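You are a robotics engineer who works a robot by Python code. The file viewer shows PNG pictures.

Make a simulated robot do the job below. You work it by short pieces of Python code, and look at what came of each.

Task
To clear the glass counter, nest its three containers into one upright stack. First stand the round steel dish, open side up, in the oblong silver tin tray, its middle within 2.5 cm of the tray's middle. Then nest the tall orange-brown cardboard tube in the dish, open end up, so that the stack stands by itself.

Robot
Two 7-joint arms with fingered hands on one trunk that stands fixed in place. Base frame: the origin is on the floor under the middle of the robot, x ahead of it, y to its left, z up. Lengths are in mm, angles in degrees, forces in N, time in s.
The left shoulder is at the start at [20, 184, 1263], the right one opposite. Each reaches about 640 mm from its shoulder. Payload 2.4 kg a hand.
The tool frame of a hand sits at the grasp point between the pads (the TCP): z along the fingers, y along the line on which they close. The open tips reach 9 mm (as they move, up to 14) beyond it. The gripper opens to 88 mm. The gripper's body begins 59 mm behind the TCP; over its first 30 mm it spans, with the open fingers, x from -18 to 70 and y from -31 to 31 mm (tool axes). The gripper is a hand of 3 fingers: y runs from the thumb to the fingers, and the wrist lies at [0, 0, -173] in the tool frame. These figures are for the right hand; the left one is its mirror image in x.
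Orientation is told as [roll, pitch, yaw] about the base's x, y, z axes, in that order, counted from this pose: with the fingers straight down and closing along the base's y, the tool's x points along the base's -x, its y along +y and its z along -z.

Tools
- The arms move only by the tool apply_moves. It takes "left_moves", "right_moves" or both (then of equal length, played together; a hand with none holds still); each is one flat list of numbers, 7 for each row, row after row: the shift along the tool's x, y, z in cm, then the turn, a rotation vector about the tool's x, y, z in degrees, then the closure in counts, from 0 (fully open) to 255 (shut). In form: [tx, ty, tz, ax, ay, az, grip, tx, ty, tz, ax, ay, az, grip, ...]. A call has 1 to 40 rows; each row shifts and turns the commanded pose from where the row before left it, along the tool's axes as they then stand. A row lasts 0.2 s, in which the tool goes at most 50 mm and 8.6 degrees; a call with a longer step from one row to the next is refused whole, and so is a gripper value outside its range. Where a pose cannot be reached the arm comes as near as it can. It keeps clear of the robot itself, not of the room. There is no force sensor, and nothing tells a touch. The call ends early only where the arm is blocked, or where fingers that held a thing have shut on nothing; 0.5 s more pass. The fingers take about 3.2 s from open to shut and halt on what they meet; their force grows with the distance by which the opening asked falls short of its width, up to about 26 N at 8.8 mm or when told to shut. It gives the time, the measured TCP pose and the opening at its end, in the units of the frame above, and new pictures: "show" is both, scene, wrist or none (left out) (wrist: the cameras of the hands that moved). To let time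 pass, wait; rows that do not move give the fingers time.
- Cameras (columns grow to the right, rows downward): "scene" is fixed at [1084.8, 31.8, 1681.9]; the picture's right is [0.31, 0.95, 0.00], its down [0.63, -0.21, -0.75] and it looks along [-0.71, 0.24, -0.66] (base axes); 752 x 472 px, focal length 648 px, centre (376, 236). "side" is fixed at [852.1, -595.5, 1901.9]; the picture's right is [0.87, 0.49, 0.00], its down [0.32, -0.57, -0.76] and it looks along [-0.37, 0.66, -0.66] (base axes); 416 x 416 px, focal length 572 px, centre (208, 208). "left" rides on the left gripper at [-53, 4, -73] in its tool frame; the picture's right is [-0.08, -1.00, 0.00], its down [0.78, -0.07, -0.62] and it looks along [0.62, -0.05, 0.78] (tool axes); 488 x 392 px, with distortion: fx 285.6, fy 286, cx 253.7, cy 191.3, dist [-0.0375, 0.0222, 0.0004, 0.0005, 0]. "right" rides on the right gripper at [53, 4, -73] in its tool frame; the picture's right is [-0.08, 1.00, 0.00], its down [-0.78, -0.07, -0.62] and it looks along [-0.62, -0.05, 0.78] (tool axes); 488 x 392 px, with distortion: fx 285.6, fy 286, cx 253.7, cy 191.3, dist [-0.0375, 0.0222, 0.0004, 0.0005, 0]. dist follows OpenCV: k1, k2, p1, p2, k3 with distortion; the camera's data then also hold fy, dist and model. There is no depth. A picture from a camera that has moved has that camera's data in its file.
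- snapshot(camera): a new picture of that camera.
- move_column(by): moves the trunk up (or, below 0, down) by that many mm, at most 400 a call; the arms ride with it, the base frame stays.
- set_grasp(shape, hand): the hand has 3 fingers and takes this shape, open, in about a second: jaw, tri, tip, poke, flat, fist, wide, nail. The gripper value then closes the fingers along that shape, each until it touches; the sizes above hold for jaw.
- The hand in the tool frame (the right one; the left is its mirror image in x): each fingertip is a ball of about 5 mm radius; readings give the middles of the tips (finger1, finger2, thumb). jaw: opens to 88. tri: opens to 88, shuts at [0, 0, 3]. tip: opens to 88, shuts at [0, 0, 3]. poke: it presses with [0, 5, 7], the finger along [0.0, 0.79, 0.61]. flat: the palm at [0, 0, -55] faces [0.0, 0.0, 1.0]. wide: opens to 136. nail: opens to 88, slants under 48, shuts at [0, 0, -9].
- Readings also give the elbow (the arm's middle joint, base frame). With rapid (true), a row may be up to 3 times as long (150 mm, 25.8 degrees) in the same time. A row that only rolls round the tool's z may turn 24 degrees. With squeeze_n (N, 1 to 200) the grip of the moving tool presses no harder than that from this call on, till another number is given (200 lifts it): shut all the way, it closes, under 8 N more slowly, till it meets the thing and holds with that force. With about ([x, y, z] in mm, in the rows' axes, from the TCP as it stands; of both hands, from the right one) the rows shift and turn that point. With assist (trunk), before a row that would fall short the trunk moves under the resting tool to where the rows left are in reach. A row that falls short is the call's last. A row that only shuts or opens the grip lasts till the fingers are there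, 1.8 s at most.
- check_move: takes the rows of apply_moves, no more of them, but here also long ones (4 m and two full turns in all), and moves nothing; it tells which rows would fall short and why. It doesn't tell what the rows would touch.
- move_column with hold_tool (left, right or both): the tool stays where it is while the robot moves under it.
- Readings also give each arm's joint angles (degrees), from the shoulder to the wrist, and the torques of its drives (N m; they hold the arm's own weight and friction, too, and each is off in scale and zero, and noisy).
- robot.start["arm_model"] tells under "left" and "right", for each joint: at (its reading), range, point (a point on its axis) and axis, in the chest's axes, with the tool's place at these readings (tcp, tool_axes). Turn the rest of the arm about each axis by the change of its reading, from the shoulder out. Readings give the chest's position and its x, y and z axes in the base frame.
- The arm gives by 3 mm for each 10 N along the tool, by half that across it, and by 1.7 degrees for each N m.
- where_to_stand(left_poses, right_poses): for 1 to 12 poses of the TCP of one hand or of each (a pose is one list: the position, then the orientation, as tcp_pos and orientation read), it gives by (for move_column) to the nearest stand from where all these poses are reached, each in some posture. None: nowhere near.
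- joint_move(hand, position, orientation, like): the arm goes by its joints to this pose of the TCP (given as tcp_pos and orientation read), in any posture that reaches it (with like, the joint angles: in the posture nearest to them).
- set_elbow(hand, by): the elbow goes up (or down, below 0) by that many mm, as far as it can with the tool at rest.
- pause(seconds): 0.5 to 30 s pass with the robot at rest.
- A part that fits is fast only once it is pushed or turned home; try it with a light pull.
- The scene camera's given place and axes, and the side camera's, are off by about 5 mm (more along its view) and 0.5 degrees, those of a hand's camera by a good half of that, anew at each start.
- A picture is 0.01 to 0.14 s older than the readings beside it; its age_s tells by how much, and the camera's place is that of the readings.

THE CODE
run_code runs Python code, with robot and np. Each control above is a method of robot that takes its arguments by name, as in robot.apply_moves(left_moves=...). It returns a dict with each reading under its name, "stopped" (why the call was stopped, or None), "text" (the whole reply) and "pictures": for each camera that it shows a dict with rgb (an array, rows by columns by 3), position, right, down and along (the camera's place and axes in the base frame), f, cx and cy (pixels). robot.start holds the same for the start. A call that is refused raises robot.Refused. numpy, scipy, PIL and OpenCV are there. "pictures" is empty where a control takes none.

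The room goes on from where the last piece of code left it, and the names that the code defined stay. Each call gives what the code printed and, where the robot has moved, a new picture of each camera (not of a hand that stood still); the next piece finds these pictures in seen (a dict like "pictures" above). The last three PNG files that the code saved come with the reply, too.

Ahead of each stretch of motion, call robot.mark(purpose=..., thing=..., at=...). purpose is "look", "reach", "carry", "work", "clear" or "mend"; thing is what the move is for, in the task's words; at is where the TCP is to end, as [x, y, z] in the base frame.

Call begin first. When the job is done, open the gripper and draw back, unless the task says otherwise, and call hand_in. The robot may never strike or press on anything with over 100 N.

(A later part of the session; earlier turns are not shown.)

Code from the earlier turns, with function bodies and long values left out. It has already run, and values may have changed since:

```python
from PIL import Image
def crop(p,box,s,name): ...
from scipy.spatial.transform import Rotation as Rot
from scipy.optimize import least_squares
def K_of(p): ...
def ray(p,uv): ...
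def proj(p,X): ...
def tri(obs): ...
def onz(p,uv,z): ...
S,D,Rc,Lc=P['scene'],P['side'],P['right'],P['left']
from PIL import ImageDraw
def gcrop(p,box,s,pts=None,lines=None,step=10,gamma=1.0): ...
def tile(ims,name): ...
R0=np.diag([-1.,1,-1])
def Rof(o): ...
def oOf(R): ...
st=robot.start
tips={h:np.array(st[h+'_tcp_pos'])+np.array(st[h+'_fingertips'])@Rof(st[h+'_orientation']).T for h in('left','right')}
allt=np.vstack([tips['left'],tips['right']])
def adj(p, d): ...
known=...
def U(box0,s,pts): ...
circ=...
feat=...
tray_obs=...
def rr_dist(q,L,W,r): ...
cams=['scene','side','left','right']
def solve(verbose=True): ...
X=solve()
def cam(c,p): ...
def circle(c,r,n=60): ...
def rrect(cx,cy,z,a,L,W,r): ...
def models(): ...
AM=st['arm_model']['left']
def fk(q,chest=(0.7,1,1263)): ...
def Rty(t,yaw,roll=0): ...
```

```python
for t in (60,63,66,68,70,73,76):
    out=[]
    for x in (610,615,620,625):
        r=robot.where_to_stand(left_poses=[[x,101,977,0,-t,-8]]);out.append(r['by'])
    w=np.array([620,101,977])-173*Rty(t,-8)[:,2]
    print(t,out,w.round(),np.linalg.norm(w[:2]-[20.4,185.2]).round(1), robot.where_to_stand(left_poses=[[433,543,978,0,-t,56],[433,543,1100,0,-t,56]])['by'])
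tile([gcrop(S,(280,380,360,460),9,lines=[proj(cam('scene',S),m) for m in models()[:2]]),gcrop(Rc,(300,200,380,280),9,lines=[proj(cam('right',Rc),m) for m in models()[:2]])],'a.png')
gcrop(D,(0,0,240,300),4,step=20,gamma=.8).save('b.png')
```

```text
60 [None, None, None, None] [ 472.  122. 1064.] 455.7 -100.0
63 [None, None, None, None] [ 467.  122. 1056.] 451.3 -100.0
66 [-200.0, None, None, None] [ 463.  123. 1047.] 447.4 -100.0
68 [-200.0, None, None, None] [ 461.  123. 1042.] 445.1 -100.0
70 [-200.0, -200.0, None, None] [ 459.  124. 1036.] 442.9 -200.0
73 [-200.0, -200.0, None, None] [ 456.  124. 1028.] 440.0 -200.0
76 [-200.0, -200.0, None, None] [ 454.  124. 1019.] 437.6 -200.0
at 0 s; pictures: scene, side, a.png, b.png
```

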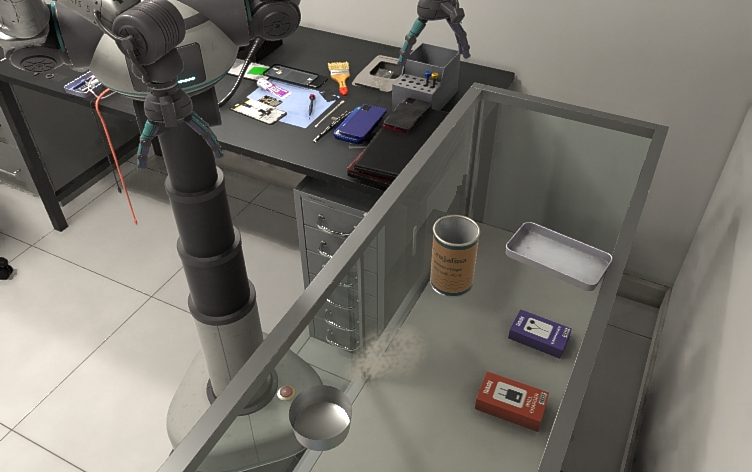

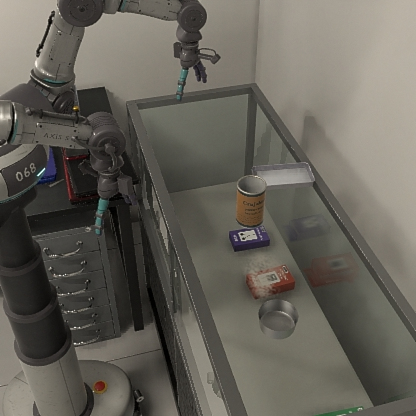

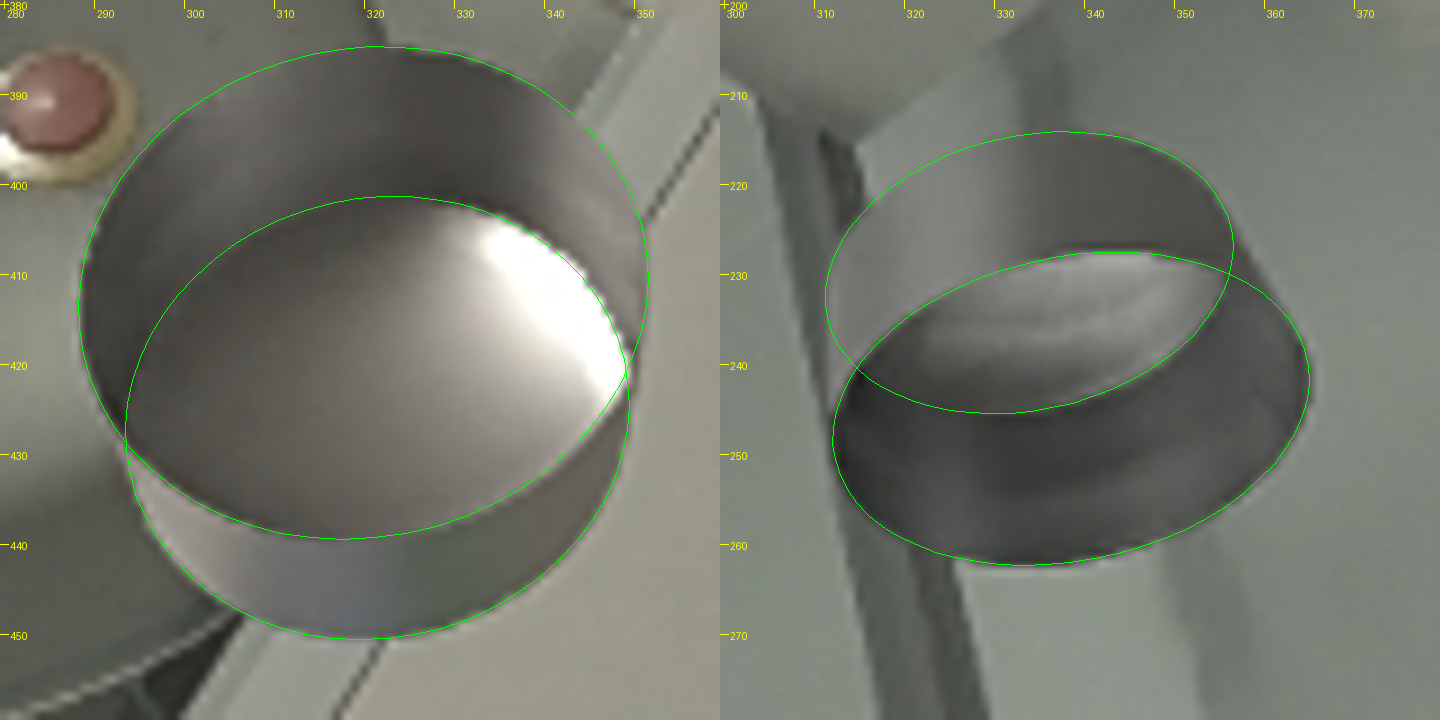

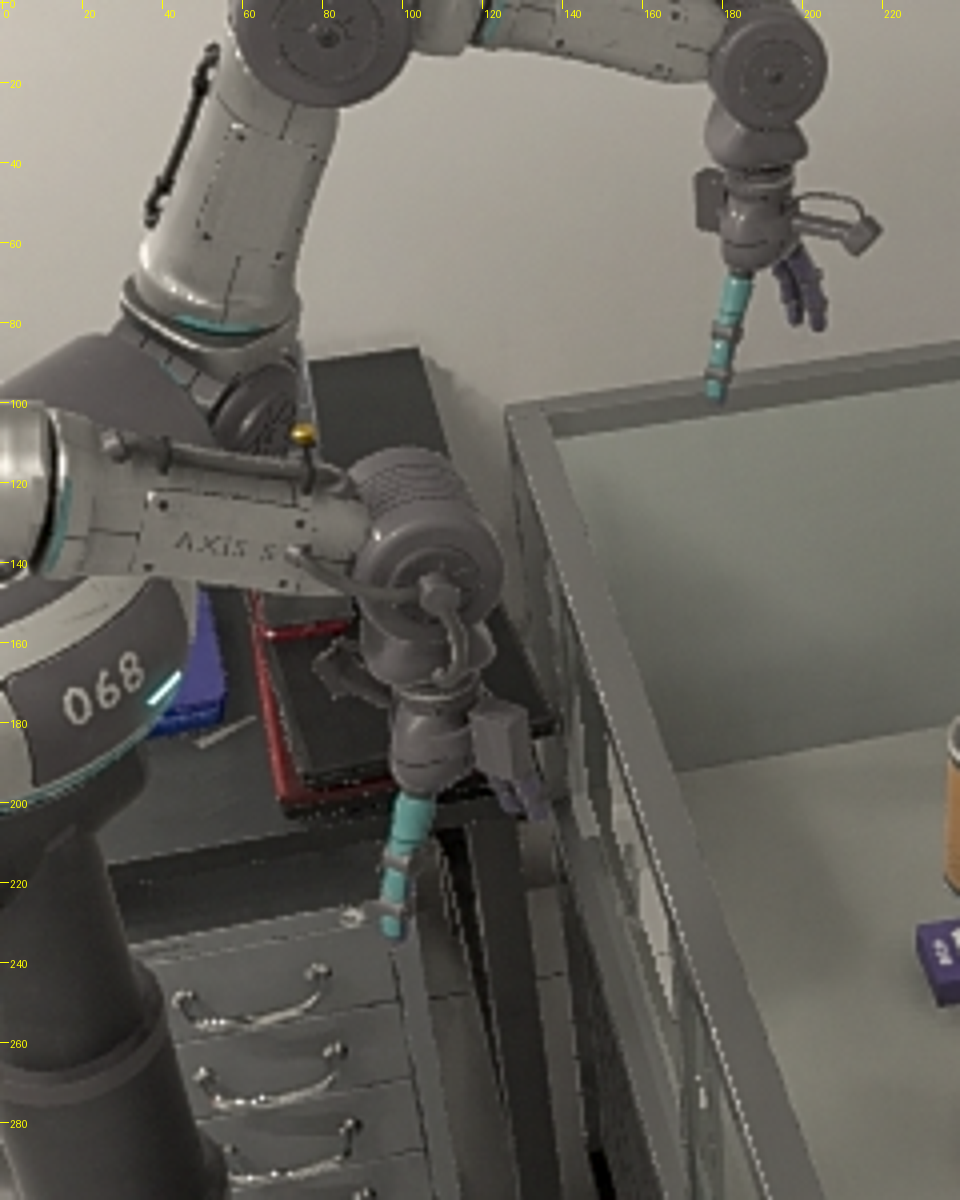

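```python
from scipy.spatial.transform import Slerp
from scipy.interpolate import CubicSpline, PchipInterpolator
def rows_from(p0,Rr0,poses):
    out=[];p,R=np.array(p0,float),Rr0
    for (p1,R1,g) in poses:
        out+=list(R.T@(np.array(p1)-p)/10)+list(Rot.from_matrix(R.T@R1).as_rotvec(degrees=True))+[g]
        p,R=np.array(p1,float),R1
    return [float(v) for v in out]
p0=np.array(st['left_tcp_pos']);Rl0=Rof(st['left_orientation'])
for t,x,dz in [(70,620,200),(66,620,200),(62,620,200),(58,615,200),(66,620,170)]:
    r=robot.check_move(left_moves=rows_from(p0,Rl0,[((420,200,1080+dz),Rty(40,-5),0),((560,110,1030+dz),Rty(t,-8),0),((x,101,977+dz),Rty(t,-8),0)]))
    print(t,x,dz,r['text'])
```

```text
70 620 200 every row is in reach
left fingertips at the last pose, as now bent (base frame): [[632.0, 148.0, 1184.0], [627.0, 149.0, 1169.0], [616.0, 50.0, 1177.0]]
66 620 200 every row is in reach
left fingertips at the last pose, as now bent (base frame): [[633.0, 148.0, 1184.0], [626.0, 149.0, 1169.0], [616.0, 50.0, 1177.0]]
62 620 200 every row is in reach
left fingertips at the last pose, as now bent (base frame): [[633.0, 148.0, 1184.0], [626.0, 149.0, 1169.0], [616.0, 50.0, 1176.0]]
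58 615 200 every row is in reach
left fingertips at the last pose, as now bent (base frame): [[629.0, 148.0, 1183.0], [620.0, 149.0, 1170.0], [611.0, 50.0, 1176.0]]
66 620 170 every row is in reach
left fingertips at the last pose, as now bent (base frame): [[633.0, 148.0, 1154.0], [626.0, 149.0, 1139.0], [616.0, 50.0, 1147.0]]
at 0 s; pictures: scene, side
```

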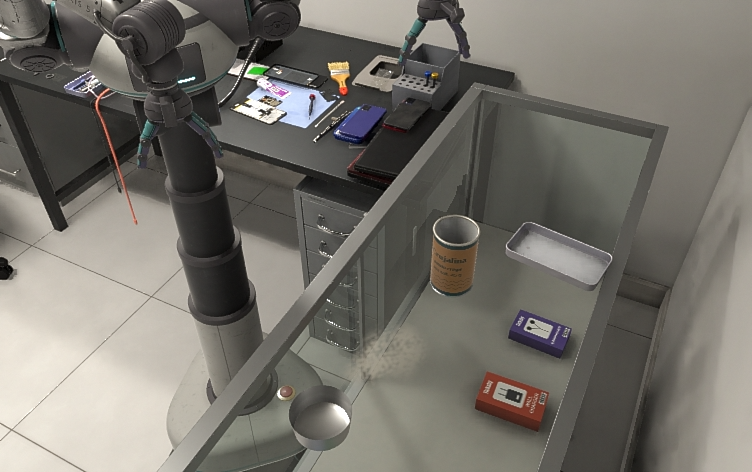

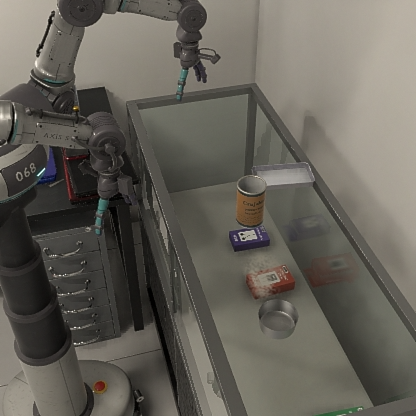

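```python
def path(p0,Rr0,wps,g,vmax=40,amax=7.5,g0=None,nmin=2):
    ps=np.array([p0]+[w[0] for w in wps],float);Rs=[Rr0]+[w[1] for w in wps]
    rv=np.array([Rot.from_matrix(Rr0.T@R).as_rotvec(degrees=True) for R in Rs])
    d=np.maximum(np.linalg.norm(np.diff(ps,axis=0),axis=1)/vmax,np.linalg.norm(np.diff(rv,axis=0),axis=1)/amax)
    s=np.concatenate([[0],np.cumsum(d)]);tot=s[-1];s/=tot
    fp=PchipInterpolator(s,ps);fr=PchipInterpolator(s,rv)
    n=max(nmin,int(np.ceil(tot)))
    while True:
        w=np.minimum(1,np.minimum(np.arange(1,n+1)/2.5,np.arange(n,0,-1)/3.5));u=np.cumsum(w)/w.sum()
        poses=[(fp(a),Rr0@Rot.from_rotvec(fr(a),degrees=True).as_matrix(),g if g0 is None else round(g0+(g-g0)*a)) for a in u]
        r=np.array(rows_from(p0,Rr0,poses)).reshape(-1,7)
        if np.linalg.norm(r[:,:3],axis=1).max()*10<=min(49,vmax*1.15) and np.linalg.norm(r[:,3:6],axis=1).max()<=min(8.4,amax*1.15): return poses
        n+=1
def state(r): return np.array(r['left_tcp_pos']),Rof(r['left_orientation'])
def brief(r):
    print({k:r[k] for k in r if k.startswith('left') or k in('stopped','time_s','chest position')})
pre=np.array([580,106,1010.])
robot.mark(purpose='reach',thing='round steel dish',at=[618,100,976])
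r=robot.move_column(by=-180);brief(r)
p,R=state(r)
poses=path(p,R,[((335,255,1068),Rty(27,-3)),((455,150,1048),Rty(52,-7)),(pre,Rty(65,-8))],0)
rows=rows_from(p,R,poses)
c=robot.check_move(left_moves=rows);print(len(poses),c['text'])
if 'every row is in reach' in c['text']:
    r=robot.apply_moves(left_moves=rows);brief(r);print(r['text'][:300])
```

```text
{'stopped': None, 'time_s': 2.8, 'left_tcp_pos': [258.0, 382.5, 1074.4], 'left_orientation': [-0.1, 0.0, 0.0], 'left_grip_width': 88.0, 'left_shape': 'jaw', 'left_fingertips': [[-8.5, 48.6, 2.8], [8.6, 48.6, 2.5], [-0.8, -50.1, 2.4]], 'left_joint angles': [162.5, 5.7, -44.5, 94.9, 8.8, -68.9, 42.6], 'left_joint torques': [5.27, -2.4, -0.62, -2.57, -0.07, 0.07, -0.04], 'left_elbow': [108.5, 223.3, 1304.7], 'chest position': [-0.4, 1.1, 1081.9]}
13 every row is in reach
left fingertips at the last pose, as now bent (base frame): [[592.0, 153.0, 1015.0], [586.0, 154.0, 1001.0], [575.0, 56.0, 1008.0]]
{'stopped': None, 'time_s': 6.0, 'left_tcp_pos': [580.7, 108.1, 1008.4], 'left_orientation': [-0.2, -64.9, -7.5], 'left_grip_width': 88.0, 'left_shape': 'jaw', 'left_fingertips': [[-8.5, 48.6, 2.8], [8.6, 48.6, 2.5], [-0.8, -50.1, 2.4]], 'left_joint angles': [118.3, 9.1, 30.1, 69.1, 41.9, 18.7, 21.8], 'left_joint torques': [10.34, -0.03, 1.62, -2.06, -0.12, 0.12, 0.02], 'left_elbow': [240.2, 209.3, 1171.8], "left joints allow a turn about the tool's z of": [330.0, -240.0], 'chest position': [-0.4, 1.1, 1082.0]}
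time_s: 6.0
left_tcp_pos: [580.7, 108.1, 1008.4]
left_orientation: [-0.2, -64.9, -7.5]
left_grip_width: 88.0
left_shape: jaw
left_fingertips: [[-8.5, 48.6, 2.8], [8.6, 48.6, 2.5], [-0.8, -50.1, 2.4]]
left_joint angles: [118.3, 9.1, 30.1, 69.1, 41.9, 18.7, 21.8]
left_joint torques: [10.34, -0.03, 1.6
at 6 s; pictures: scene, right, left, side
```

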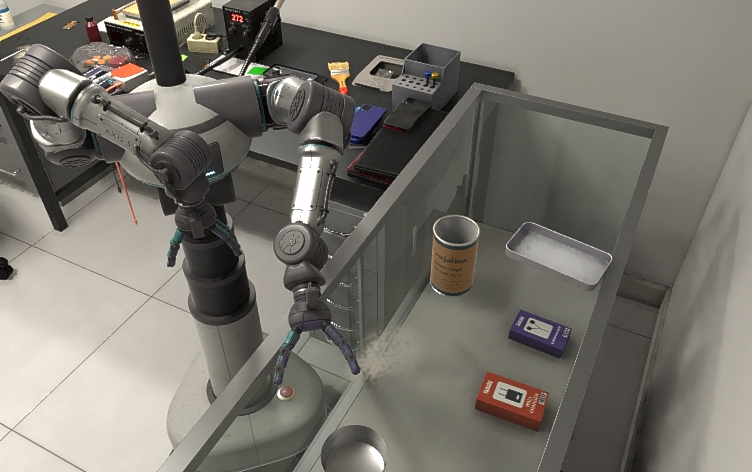

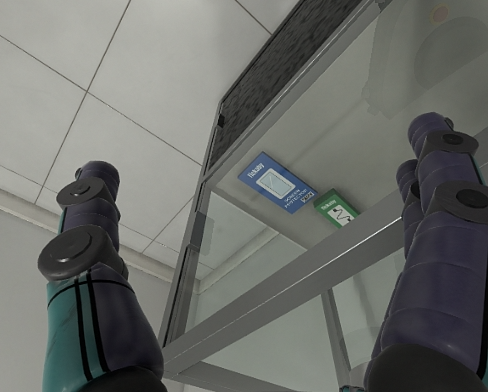

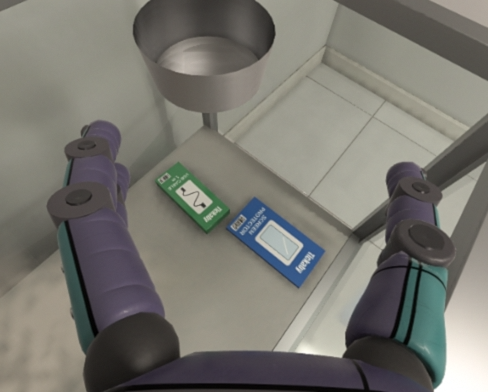

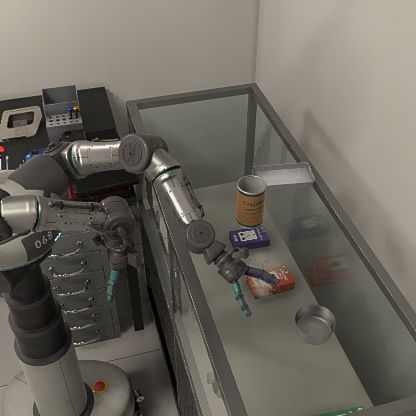

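```python
P1=dict(seen);r1=r
S1,D1,L1=P1['scene'],P1['side'],P1['left']
print({a:b for a,b in L1.items() if a!='rgb'})
print(onz(cam('side',D1),(315.5,321),983),onz(cam('scene',S1),(354,453),983))
print(onz(L1,[(133,30),(275,30),(204,75)],983))
for (pp,RR,g) in poses: print(pp.round(),oOf(RR).round())
gcrop(L1,(115,0,295,125),7).save('a.png')
tile([gcrop(S1,(310,412,400,472),9),gcrop(D1,(285,295,345,355),12)],'b.png')
print(r['text'])
```

```text
{'position': array([ 536.9,  115.8, 1088.2]), 'right': array([-0.0994, -0.9917,  0.0806]), 'down': array([-0.895 ,  0.0537, -0.4427]), 'along': array([ 0.4347, -0.1161, -0.893 ]), 'f': 285.6, 'cx': 253.7, 'cy': 191.3, 'fy': 286.0, 'dist': array([-0.0375,  0.0222,  0.0004,  0.0005,  0.    ]), 'model': 'radial', 'age_s': 0.03}
[[694.6417161  120.70811682 983.        ]] [[692.03255996 124.33161066 983.        ]]
[[691.3146409  159.27164126 983.        ]
 [692.2969708   79.1173383  983.        ]
 [655.57194637 120.99004865 983.        ]]
[ 265.  367. 1074.] [-0. -3. -0.]
[ 280.  337. 1073.] [-0. -9. -1.]
[ 301.  302. 1072.] [ -0. -17.  -2.]
[ 324.  269. 1069.] [ -0. -24.  -3.]
[ 350.  238. 1066.] [  0. -31.  -4.]
[ 379.  207. 1062.] [  0. -38.  -5.]
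[ 410.  180. 1057.] [  0. -44.  -6.]
[ 443.  157. 1050.] [  0. -50.  -7.]
[ 477.  139. 1043.] [  0. -55.  -7.]
[ 513.  124. 1032.] [  0. -59.  -8.]
[ 546.  114. 1022.] [  0. -62.  -8.]
[ 569.  108. 1014.] [  0. -64.  -8.]
[ 580.  106. 1010.] [ -0. -65.  -8.]
time_s: 6.0
left_tcp_pos: [580.7, 108.1, 1008.4]
left_orientation: [-0.2, -64.9, -7.5]
left_grip_width: 88.0
left_shape: jaw
left_fingertips: [[-8.5, 48.6, 2.8], [8.6, 48.6, 2.5], [-0.8, -50.1, 2.4]]
left_joint angles: [118.3, 9.1, 30.1, 69.1, 41.9, 18.7, 21.8]
left_joint torques: [10.34, -0.03, 1.62, -2.06, -0.12, 0.12, 0.02]
left_elbow: [240.2, 209.3, 1171.8]
right_tcp_pos: [326.4, -3.9, 1021.1]
right_orientation: [0.0, 0.0, -0.1]
right_grip_width: 88.0
right_shape: jaw
right_fingertips: [[8.1, 48.7, 3.9], [-7.6, 48.7, 4.4], [-0.2, -50.0, 3.0]]
right_joint angles: [141.6, -0.9, 46.0, 86.2, -28.4, -67.1, -38.7]
right_joint torques: [5.53, 1.17, 1.24, -1.8, 0.07, -0.02, -0.03]
right_elbow: [181.1, -164.5, 1261.8]
left joints allow a turn about the tool's z of: [330.0, -240.0]
trunk travel left (down, up): [-297.0, 533.0]
chest position: [-0.4, 1.1, 1082.0]
chest axes: [[1.0, 0.0, -0.0003], [0.0, 1.0, 0.0], [0.0003, 0.0, 1.0]]
at 6 s; pictures: a.png, b.png
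```

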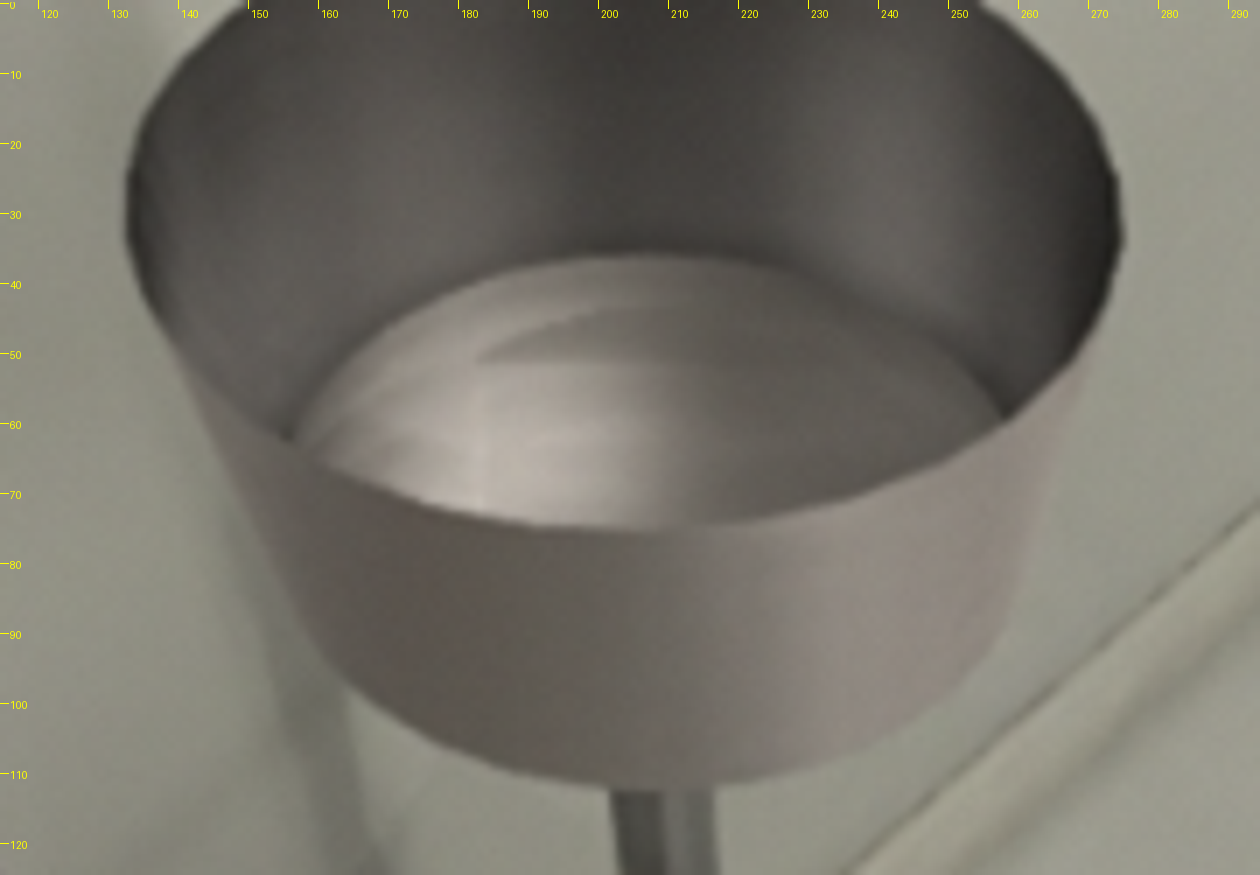

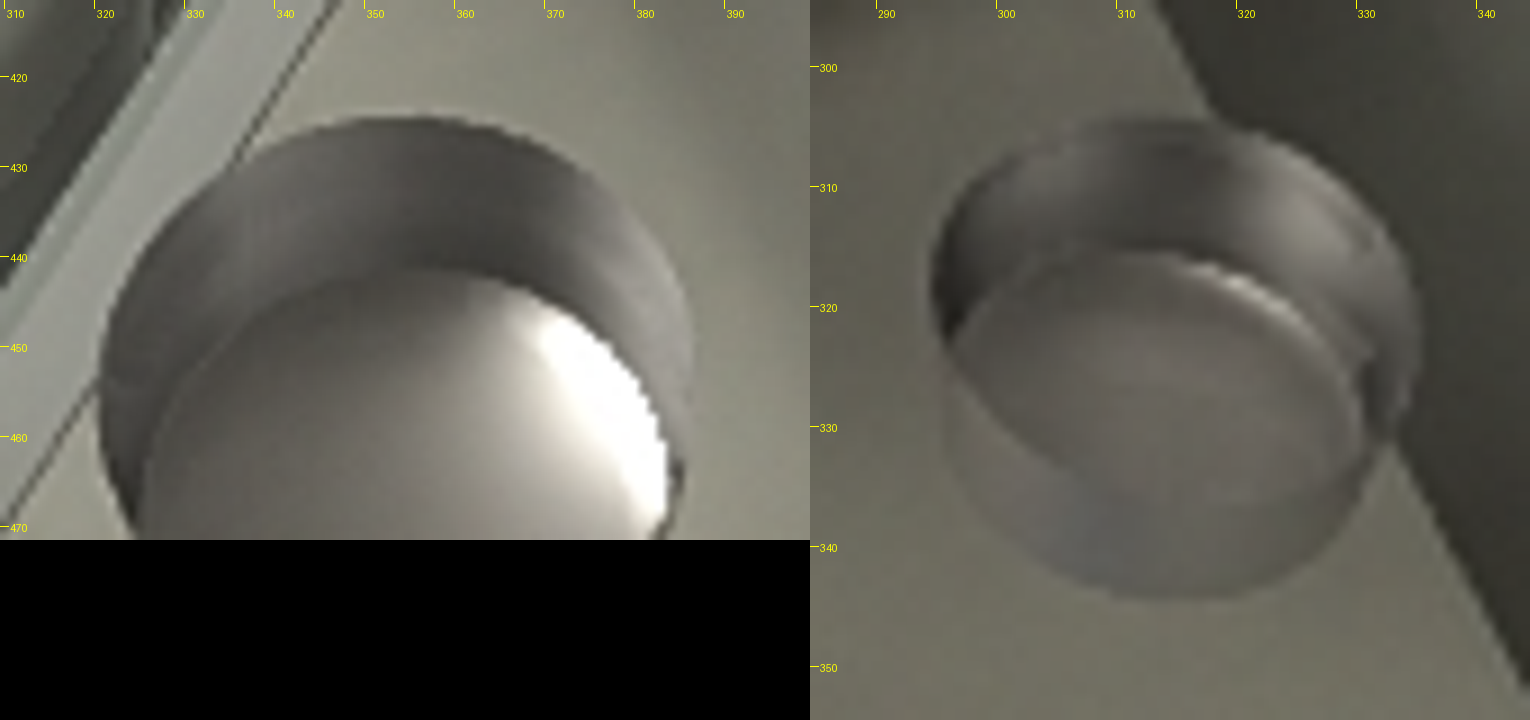

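```python
p,R=state(r1)
f=fk(r1['left_joint angles'],r1['chest position']);print(f[0],oOf(f[1]),f[2].round(1))
sh=f[2][1]
u=np.array([694,122,0])-sh;u[2]=0;print(np.linalg.norm(u));u/=np.linalg.norm(u);yaw=np.degrees(np.arctan2(u[1],u[0]));print(yaw)
for d in (625,630,634,636,638,640,645,660):
    c=robot.check_move(left_moves=rows_from(p,R,[(sh+u*d,Rty(90,yaw),0)]));print(d,c['text'])
print(c.keys())
t1=p+np.array(r1['left_fingertips'])@R.T
t1r=np.array(r1['right_tcp_pos'])+np.array(r1['right_fingertips'])@Rof(r1['right_orientation']).T
tt=np.vstack([t1,t1r])
print(proj(cam('scene',S1),tt),proj(cam('side',D1),tt))
tile([gcrop(S1,(262,270,372,395),8,proj(cam('scene',S1),tt),gamma=.7),gcrop(S1,(155,195,255,275),7,proj(cam('scene',S1),tt),gamma=.7)],'a.png')
gcrop(D1,(175,210,295,325),9,proj(cam('side',D1),tt),gamma=.7).save('b.png')
```

```text
[ 579.36042756  107.54183558 1007.50859269] [ -0.34979235 -64.86238515  -7.51165164] [[  19.3  124.2 1082.2]
 [  19.4  185.3 1082.3]
 [  81.7  196.6 1115.8]
 [ 239.9  210.1 1175.2]
 [ 310.3  189.9 1157.5]
 [ 424.1  129.  1081. ]
 [ 473.5  122.2 1057.7]]
677.5978040600887
-5.360287465049186
625 every row is in reach
left fingertips at the last pose, as now bent (base frame): [[648.0, 172.0, 1091.0], [648.0, 172.0, 1075.0], [638.0, 74.0, 1083.0]]
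630 every row is in reach
left fingertips at the last pose, as now bent (base frame): [[653.0, 172.0, 1091.0], [653.0, 172.0, 1075.0], [643.0, 73.0, 1083.0]]
634 every row is in reach
left fingertips at the last pose, as now bent (base frame): [[657.0, 171.0, 1091.0], [657.0, 172.0, 1075.0], [647.0, 73.0, 1083.0]]
636 every row is in reach
left fingertips at the last pose, as now bent (base frame): [[659.0, 171.0, 1091.0], [659.0, 171.0, 1075.0], [649.0, 73.0, 1083.0]]
638 every row is in reach
left fingertips at the last pose, as now bent (base frame): [[661.0, 171.0, 1091.0], [661.0, 171.0, 1075.0], [651.0, 73.0, 1083.0]]
640 left hand would fall short: row 1 (row 1: the arm is stretched; short by 4.0 mm and 1.0 degrees; no clear posture reaches the last pose from here; with assist the robot looks for a place from which the rows are in reach)
left fingertips at the last pose, as now bent (base frame): [[663.0, 171.0, 1091.0], [663.0, 171.0, 1075.0], [653.0, 72.0, 1083.0]]
645 left hand would fall short: row 1 (row 1: the arm is stretched; short by 11.0 mm and 2.0 degrees; no clear posture reaches the last pose from here; with assist the robot looks for a place from which the rows are in reach)
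left fingertips at the last pose, as now bent (base frame): [[668.0, 170.0, 1091.0], [668.0, 170.0, 1075.0], [658.0, 72.0, 1083.0]]
660 left hand would fall short: row 1 (row 1: the arm is stretched; short by 31.0 mm and 6.0 degrees; no clear posture reaches the last pose from here; with assist the robot looks for a place from which the rows are in reach)
left fingertips at the last pose, as now bent (base frame): [[683.0, 169.0, 1091.0], [683.0, 169.0, 1075.0], [673.0, 70.0, 1083.0]]
dict_keys(['stopped', 'text', 'left hand would fall short', 'left fingertips at the last pose, as now bent (base frame)', 'pictures'])
[[354.85280359 366.28404904]
 [354.27261018 368.8952511 ]
 [278.07474656 378.57776534]
 [235.76416396 245.79389896]
 [237.35943046 252.62488308]
 [170.70370675 262.66705575]] [[277.10120334 279.86651169]
 [273.4130282  283.16421135]
 [248.58461446 311.74377201]
 [135.47945467 265.51353639]
 [141.69760664 268.39106342]
 [110.29156619 298.74605252]]
at 6 s; pictures: scene, side, a.png, b.png
```

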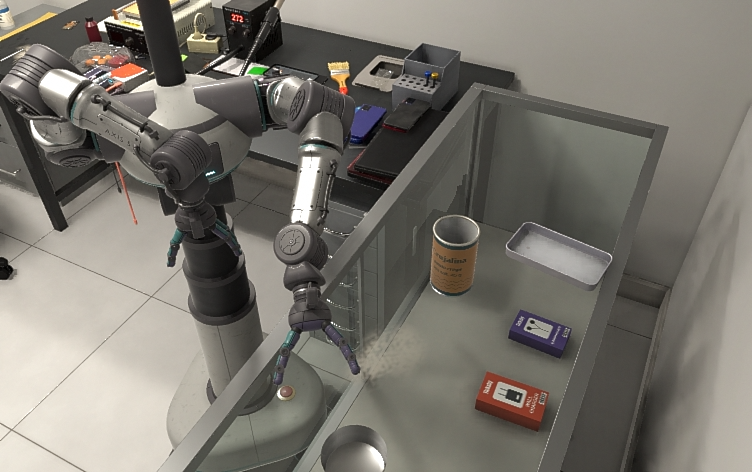

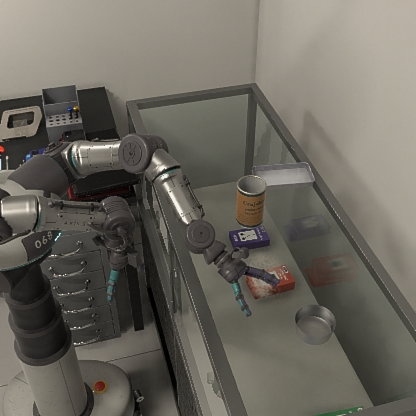

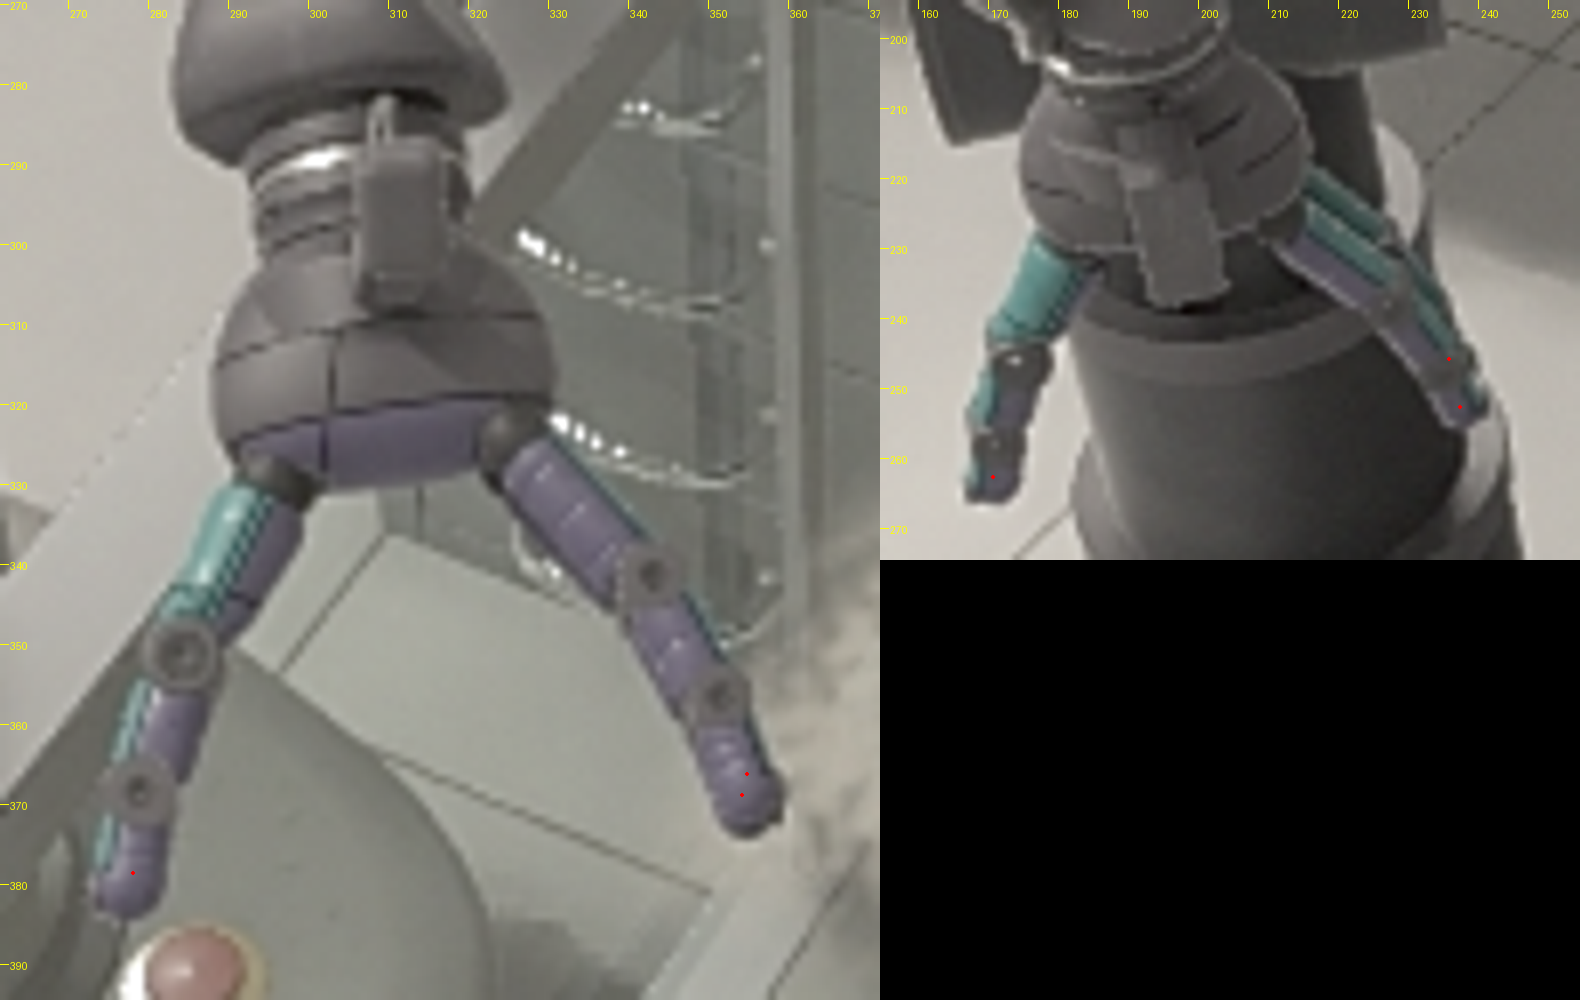

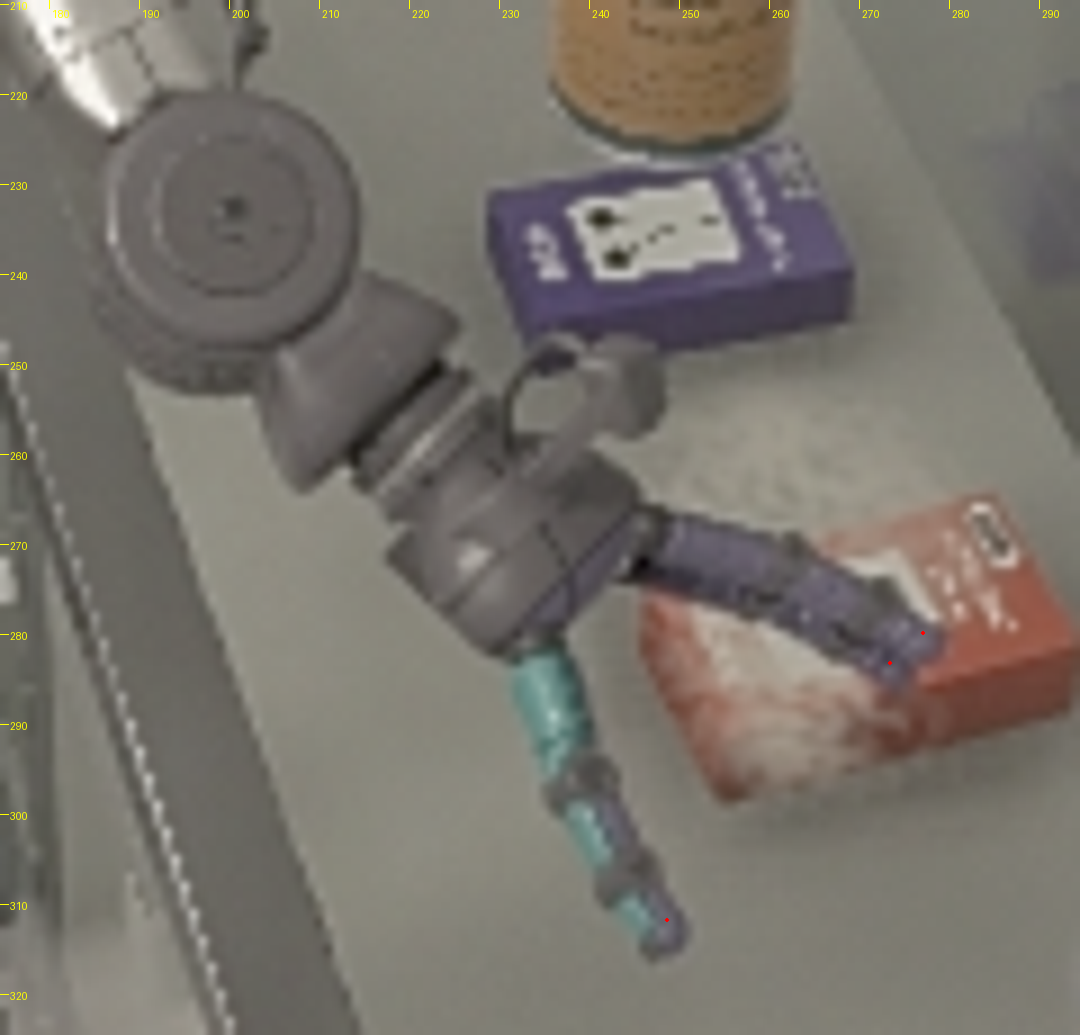

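```python
known+=[('scene',S1,t1[0],U((262,270),8,(751,795))),('scene',S1,t1[2],U((262,270),8,(127,888))),('scene',S1,t1r[1],U((155,195),7,(1461-880,406))),('scene',S1,t1r[2],U((155,195),7,(991-880,479))),
('side',D1,t1[0],U((175,210),9,(927,638))),('side',D1,t1[1],U((175,210),9,(893,668))),('side',D1,t1[2],U((175,210),9,(667,936)))]
circ['d2_top']=[('left',L1,U((115,0),7,[(240,5),(185,55),(145,120),(126,200),(135,270),(175,350),(240,412),(320,462),(420,500),(530,525),(650,533),(760,521),(860,495),(950,457),(1010,417),(1075,360),(1112,295),(1123,230),(1110,150),(1070,80),(1010,20)])),
('scene',S1,U((310,412),9,[(115,490),(99,400),(115,310),(160,230),(240,163),(330,125),(420,115),(510,130),(590,175),(660,255),(690,330)])),
('side',D1,U((285,295),12,np.array([(930,285),(945,220),(1000,160),(1080,128),(1170,118),(1280,145),(1370,205),(1415,290),(1415,370),(1240,503),(1130,497),(1030,450),(960,375)])-[810,0]))]
circ['d2_bot']=[('left',L1,U((115,0),7,[(325,660),(380,712),(450,750),(530,777),(620,790),(710,789),(790,775),(880,740),(950,693),(990,648)])),
('side',D1,U((285,295),12,np.array([(975,495),(1030,555),(1100,590),(1180,601),(1260,588),(1330,540)])-[810,0]))]
def solve(extra=('d2',),e0=(694,122),verbose=True):
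    names=list(feat);ne=2*len(extra)
    x0=np.concatenate([np.zeros(24),[950, 622,100,32,40,36, 431,362,106,35, 437,549,16,36,157,87,14],e0]+[tri([(p,uv) for c,p,uv in feat[n]])[0] for n in names])
    def res(x):
        dd={c:x[6*i:6*i+6] for i,c in enumerate(cams)};r=[]
        for c in cams:
            k=1 if c in('scene','side') else .6
            r+=list(dd[c]/(k*np.array([4,4,7,.4,.4,.4])))
        z0,dx,dy,dh,dr,drb,tx,ty,th,tr,yx,yy,yh,ya,yL,yW,yr=x[24:41]
        cache={}
        def A(c,p):
            if id(p) not in cache: cache[id(p)]=adj(p,dd[c])
            return cache[id(p)]
        for c,p,Xk,uv in known: r+=list((proj(A(c,p),Xk)[0]-uv)/(.8 if c in('scene','side') else 3))
        C=dict(dish_top=(dx,dy,z0+dh,dr),dish_bot=(dx,dy,z0,drb),tube_top=(tx,ty,z0+th,tr),tube_bot=(tx,ty,z0+1,tr))
        for i,e in enumerate(extra):
            ex,ey=x[41+2*i:43+2*i];C[e+'_top']=(ex,ey,z0+dh,dr);C[e+'_bot']=(ex,ey,z0,drb)
        for n,(cx,cy,z,rad) in C.items():
            for c,p,uv in circ.get(n,[]):
                q=A(c,p);Xk=onz(q,uv,z);v=Xk[:,:2]-[cx,cy];nv=np.linalg.norm(v,axis=1)
                sc=q['f']/np.linalg.norm(Xk-q['position'],axis=1)
                r+=list((nv-rad)*sc*.85/.6)
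        for c,p,uv in tray_obs:
            q=A(c,p);Xk=onz(q,uv,z0+yh);a=np.radians(ya)
            v=(Xk[:,:2]-[yx,yy])@np.array([[np.cos(a),-np.sin(a)],[np.sin(a),np.cos(a)]])
            r+=list(rr_dist(v,yL,yW,yr)*q['f']/np.linalg.norm(Xk-q['position'],axis=1)*.85/.6)
        for i,n in enumerate(names):
            Xk=x[41+ne+3*i:44+ne+3*i]
            for c,p,uv in feat[n]: r+=list((proj(A(c,p),Xk)[0]-uv)/1.)
            if n in('c1','c2'): r.append((Xk[2]-z0)/3)
        return np.array(r)
    s=least_squares(res,x0,loss='soft_l1');x=s.x
    sd=np.sqrt(np.diag(np.linalg.inv(s.jac.T@s.jac)))
    if verbose:
        print(x[:24].reshape(4,6).round(2),'rms',np.sqrt(np.mean(s.fun**2)))
        print([(n,round(v,1),round(e,1)) for n,v,e in zip('z0,dx,dy,dh,dr,drb,tx,ty,th,tr,yx,yy,yh,ya,yL,yW,yr'.split(',')+['e']*ne,x[24:41+ne].tolist(),sd[24:41+ne].tolist())])
    return x
np.set_printoptions(suppress=True)
X=solve()
def on_tool_x(pc,uv,xt,p,R):
    d=ray(pc,uv)@R;o=R.T@(pc['position']-p)
    return o+d*((xt-o[0])/d[:,:1])
Sc=cam('scene',S1)
print('finger',on_tool_x(Sc,U((262,270),8,[(652,572),(720,692)]),-15,p,R).round(1),on_tool_x(Sc,U((262,270),8,[(510,432),(751,795)]),-8,p,R).round(1))
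print('thumb',on_tool_x(Sc,U((262,270),8,[(180,652),(139,790)]),-7,p,R).round(1),on_tool_x(Sc,U((262,270),8,[(277,470),(127,888)]),0,p,R).round(1))
Lq=cam('left',L1)
def ball(pc,c,rad=5):
    d=c-pc['position'];d/=np.linalg.norm(d);a=np.cross(d,[0,0,1.]);a/=np.linalg.norm(a);b=np.cross(d,a);t=np.linspace(0,2*np.pi,30)
    return proj(pc,c+rad*(np.outer(np.cos(t),a)+np.outer(np.sin(t),b)))
gcrop(L1,(0,0,488,392),3,lines=[ball(Lq,c) for c in t1]+[proj(Lq,circle((X[41],X[42],X[24]+X[27]),X[28])),proj(Lq,circle((X[41],X[42],X[24]),X[29]))],step=20,gamma=.7).save('a.png')
```

```text
[[-5.05 -4.12 -8.98 -0.22 -0.41 -0.1 ]
 [ 0.44  0.71  3.91 -0.45 -0.14 -0.08]
 [-3.28  1.33 -0.72 -0.08 -0.16  0.05]
 [-1.22  1.14  6.71 -0.05 -0.08  0.07]] rms 0.5213952336290831
[('z0', 952.6, 1.4), ('dx', 622.3, 0.8), ('dy', 99.7, 0.7), ('dh', 31.9, 0.7), ('dr', 39.8, 0.2), ('drb', 35.8, 0.4), ('tx', 431.0, 1.2), ('ty', 361.0, 1.0), ('th', 105.7, 0.7), ('tr', 35.5, 0.3), ('yx', 436.7, 2.3), ('yy', 548.0, 2.4), ('yh', 12.7, 2.4), ('ya', 35.9, 0.6), ('yL', 156.9, 1.4), ('yW', 87.3, 1.0), ('yr', 14.8, 2.2), ('e', 691.9, 0.9), ('e', 123.2, 0.9)]
finger [[-15.   37.6 -31.8]
 [-15.   45.5 -10.9]] [[ -8.   18.3 -60.1]
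 [ -8.   48.5   4.7]]
thumb [[ -7.  -38.8 -31.7]
 [ -7.  -47.5 -10.6]] [[  0.  -20.  -61.4]
 [  0.  -51.3   3.1]]
at 6 s; pictures: a.png
```

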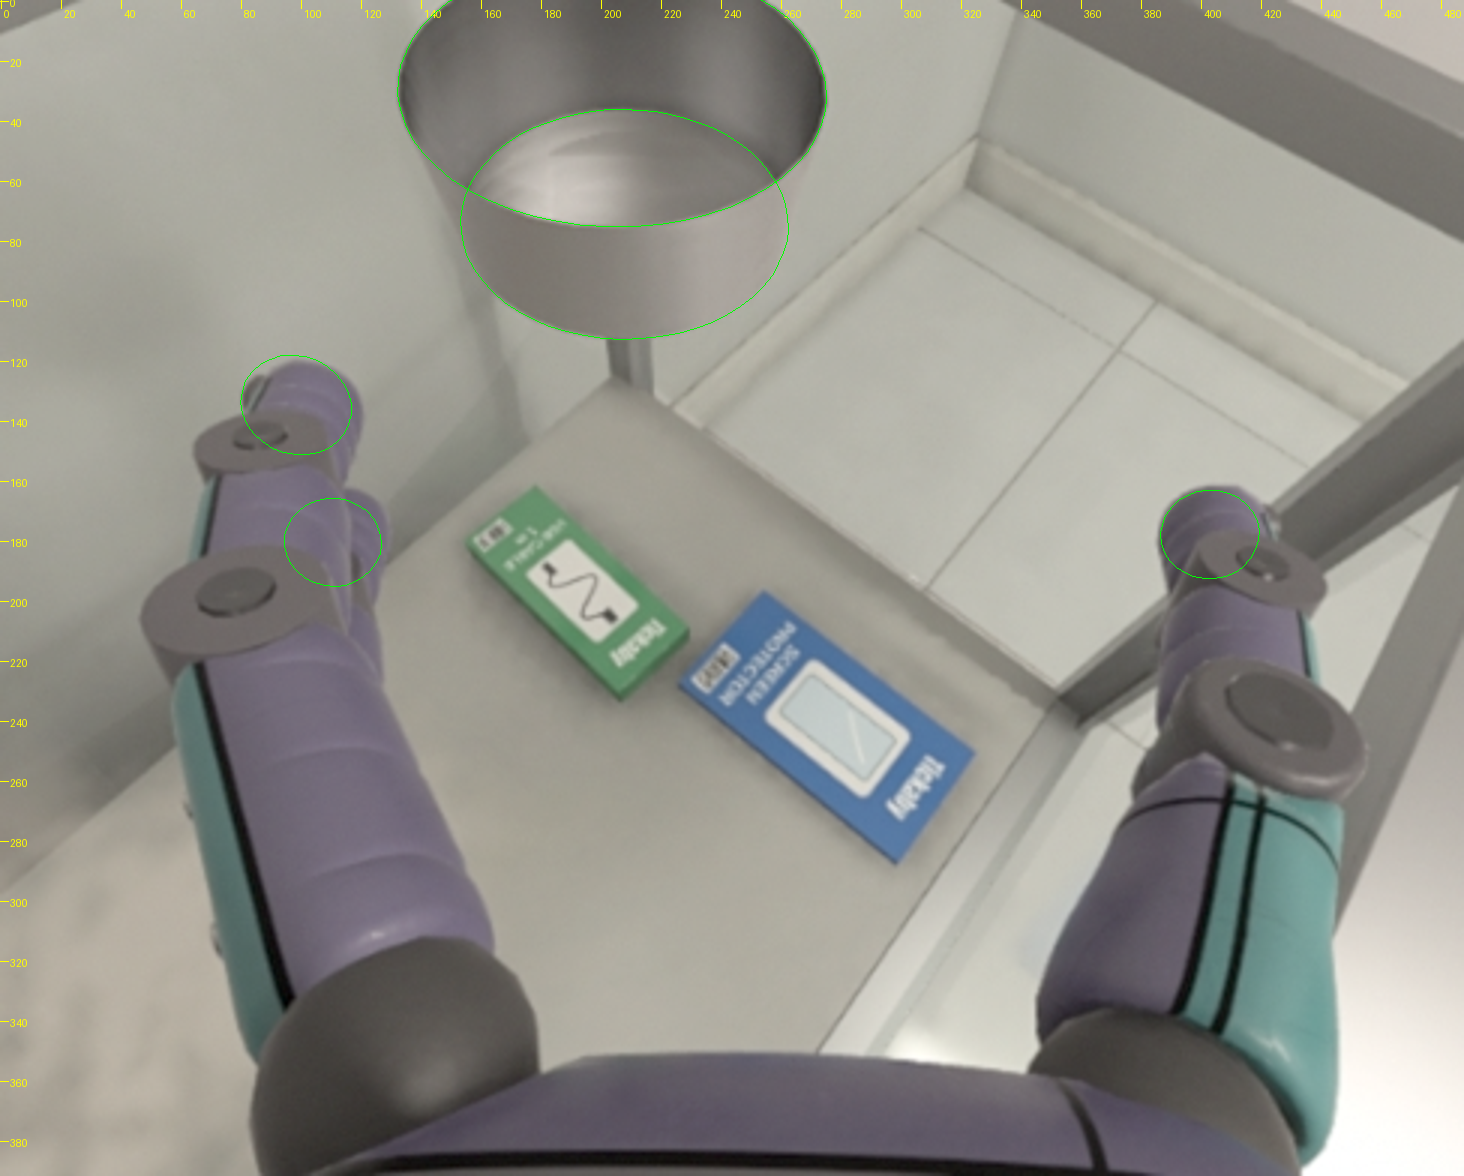

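```python
z0=X[24];DH=X[27];DR=X[28];dish=np.array([X[41],X[42],z0+DH])
u=dish-sh;u[2]=0;dist=np.linalg.norm(u);u/=dist;yawu=np.degrees(np.arctan2(u[1],u[0]));print(dist,dist-DR,yawu)
def finger(s,x=8.5,sg=1):
    q1,q2,q3=np.radians([33-22*s,12+24*s,9+18*s]);a=[q1,q1-q2,q1-q2-q3];pt=np.array([x,18.6*sg-(1.5 if sg<0 else 0),-61.7]);o=[pt]
    for L,aa in zip((35,22.5,14.3),a): pt=pt+L*np.array([0,sg*np.sin(aa),np.cos(aa)]);o.append(pt)
    return np.array(o)
print(finger(0)[-1],finger(1)[-1],finger(.5)[-1])
def hookR(tip,alpha,roll):
    v=tip+[0,0,173];want=u*np.cos(np.radians(alpha))+[0,0,-np.sin(np.radians(alpha))]
    s=least_squares(lambda a:Rty(a[0],a[1],roll)@v/np.linalg.norm(v)-want,[75,-10]).x
    return Rty(s[0],s[1],roll),s
for s_,al,ro in [(.5,12,30),(.5,10,30),(.6,10,33),(.6,9,35),(.7,8,38),(.4,12,28)]:
    F=finger(s_);T=finger(s_,-.8,-1);Rh,a=hookR(F[-1],al,ro)
    hor=(Rh@(F[-1]+[0,0,173]))@u;d=Rh@(F[-1]-F[-2])
    low=min(((T-F[-1])@Rh.T)[:,2]-[8,7.5,6.3,5])+DH+2
    box=min(((np.array([[37,-8,-62],[37,-8,-100]])-F[-1])@Rh.T)[:,2])+DH+2
    tw=(T[-1]-F[-1])@Rh.T+u*(462+hor-dist)
    print(s_,al,ro,a.round(1),'beyond rim',round(462+hor-(dist-DR),1),'slope',np.degrees(np.arctan2(-d[2],d@u)).round(1),'thumb over glass',low.round(1),'box',box.round(1),'thumb-dish',(np.linalg.norm(tw[:2])-38-5).round(1),F[-1].round(1))
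```

```text
675.366003727125 635.5596034854887 -5.272519560025507
[ 8.5        48.69878227  2.64654016] [8.5        4.50085017 1.85283573] [ 8.5        26.03510404  6.675333  ]
0.5 12 30 [ 76.1 -13.9] beyond rim 4.2 slope 25.7 thumb over glass 10.3 box 10.0 thumb-dish 26.0 [ 8.5 26.   6.7]
0.5 10 30 [ 78.1 -13.9] beyond rim 5.4 slope 23.5 thumb over glass 9.7 box 7.3 thumb-dish 24.8 [ 8.5 26.   6.7]
0.6 10 33 [ 78.5 -12.6] beyond rim 4.6 slope 28.3 thumb over glass 10.7 box 8.5 thumb-dish 17.5 [ 8.5 21.5  6.4]
0.6 9 35 [ 79.2 -12.5] beyond rim 5.1 slope 28.2 thumb over glass 8.8 box 7.2 thumb-dish 16.7 [ 8.5 21.5  6.4]
0.7 8 38 [ 80.7 -11.3] beyond rim 4.5 slope 32.6 thumb over glass 10.1 box 7.4 thumb-dish 10.0 [ 8.5 17.1  5.8]
0.4 12 28 [ 75.6 -15.3] beyond rim 4.8 slope 21.9 thumb over glass 8.4 box 9.0 thumb-dish 33.9 [ 8.5 30.6  6.6]
at 6 s; pictures: none, as the robot has not moved
```

```python
G=140
F=finger(G/255);Rh,a=hookR(F[-1],11,32)
wz=z0+DH+2.5+12+42-(Rh@(F[-1]+[0,0,173]))[2]
w=sh+u*np.sqrt(460.5**2-(wz-sh[2])**2);w[2]=wz
ph=w+173*Rh[:,2];print(ph,a,w)
robot.mark(purpose='mend',thing='round steel dish',at=[float(v) for v in (ph-[0,0,54]).round()])
pc,Rcmd=pre.copy(),Rty(65,-8)   # last commanded pose
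p,R=state(r1)
poses=path(p,R,[(p+(ph-p)*[.5,.5,.8],Rty(71,-10.5,16)),(ph,Rh)],G,vmax=12,amax=5,g0=0)
rows=rows_from(p,R,poses)
c=robot.check_move(left_moves=rows);print(len(poses),c['text'],(ph+np.array(r1['left_fingertips'])@Rh.T).round(1))
if 'every row is in reach' in c['text']:
    r=robot.apply_moves(left_moves=rows,show='both');brief(r);r2=r;P2=r['pictures']
    p,R=state(r);print(p-ph,Rot.from_matrix(Rh.T@R).as_rotvec(degrees=True))
    if r['stopped'] is None and np.linalg.norm(p-ph)<5:
        r=robot.move_column(by=-42);brief(r)
```

```text
[ 642.06137242  104.33534875 1037.18510954] [ 77.17005618 -13.24674299] [ 477.86879811  142.98771692 1075.60116053]
9 every row is in reach
left fingertips at the last pose, as now bent (base frame): [[659.0, 135.0, 1069.0], [658.0, 144.0, 1056.0], [628.0, 61.0, 1011.0]] [[ 660.3  137.8 1068.7]
 [ 658.9  147.4 1054.6]
 [ 628.9   63.3 1011.4]]
{'stopped': None, 'time_s': 8.3, 'left_tcp_pos': [639.6, 102.4, 1036.0], 'left_orientation': [66.6, -55.5, -84.1], 'left_grip_width': 37.4, 'left_shape': 'jaw', 'left_fingertips': [[-7.9, 24.0, 3.9], [8.5, 23.8, 3.9], [-0.1, -23.6, 3.3]], 'left_joint angles': [101.0, 3.3, 35.7, 30.7, 15.0, 1.5, 6.2], 'left_joint torques': [10.8, 0.51, 1.33, -2.13, 0.04, 0.25, -0.01], 'left_elbow': [259.1, 183.4, 1110.4], "left joints allow a turn about the tool's z of": [360.0, -290.0], 'chest position': [-0.4, 1.1, 1082.0]}
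[-2.46137242 -1.93534875 -1.18510954] [ 0.48742796 -0.10549896  0.34941717]
{'stopped': None, 'time_s': 9.5, 'left_tcp_pos': [639.3, 102.0, 995.4], 'left_orientation': [66.6, -55.5, -84.0], 'left_grip_width': 39.5, 'left_shape': 'jaw', 'left_fingertips': [[-8.2, 25.0, 3.5], [8.2, 25.3, 4.8], [0.9, -25.8, 1.9]], 'left_joint angles': [101.0, 3.5, 36.5, 31.0, 20.7, 1.8, -0.3], 'left_joint torques': [10.2, -0.25, 1.49, -2.82, -0.07, 0.18, 0.03], 'left_elbow': [257.7, 184.0, 1065.8], 'chest position': [0.5, -0.1, 1040.5]}
at 9 s; pictures: scene, right, left, side
```

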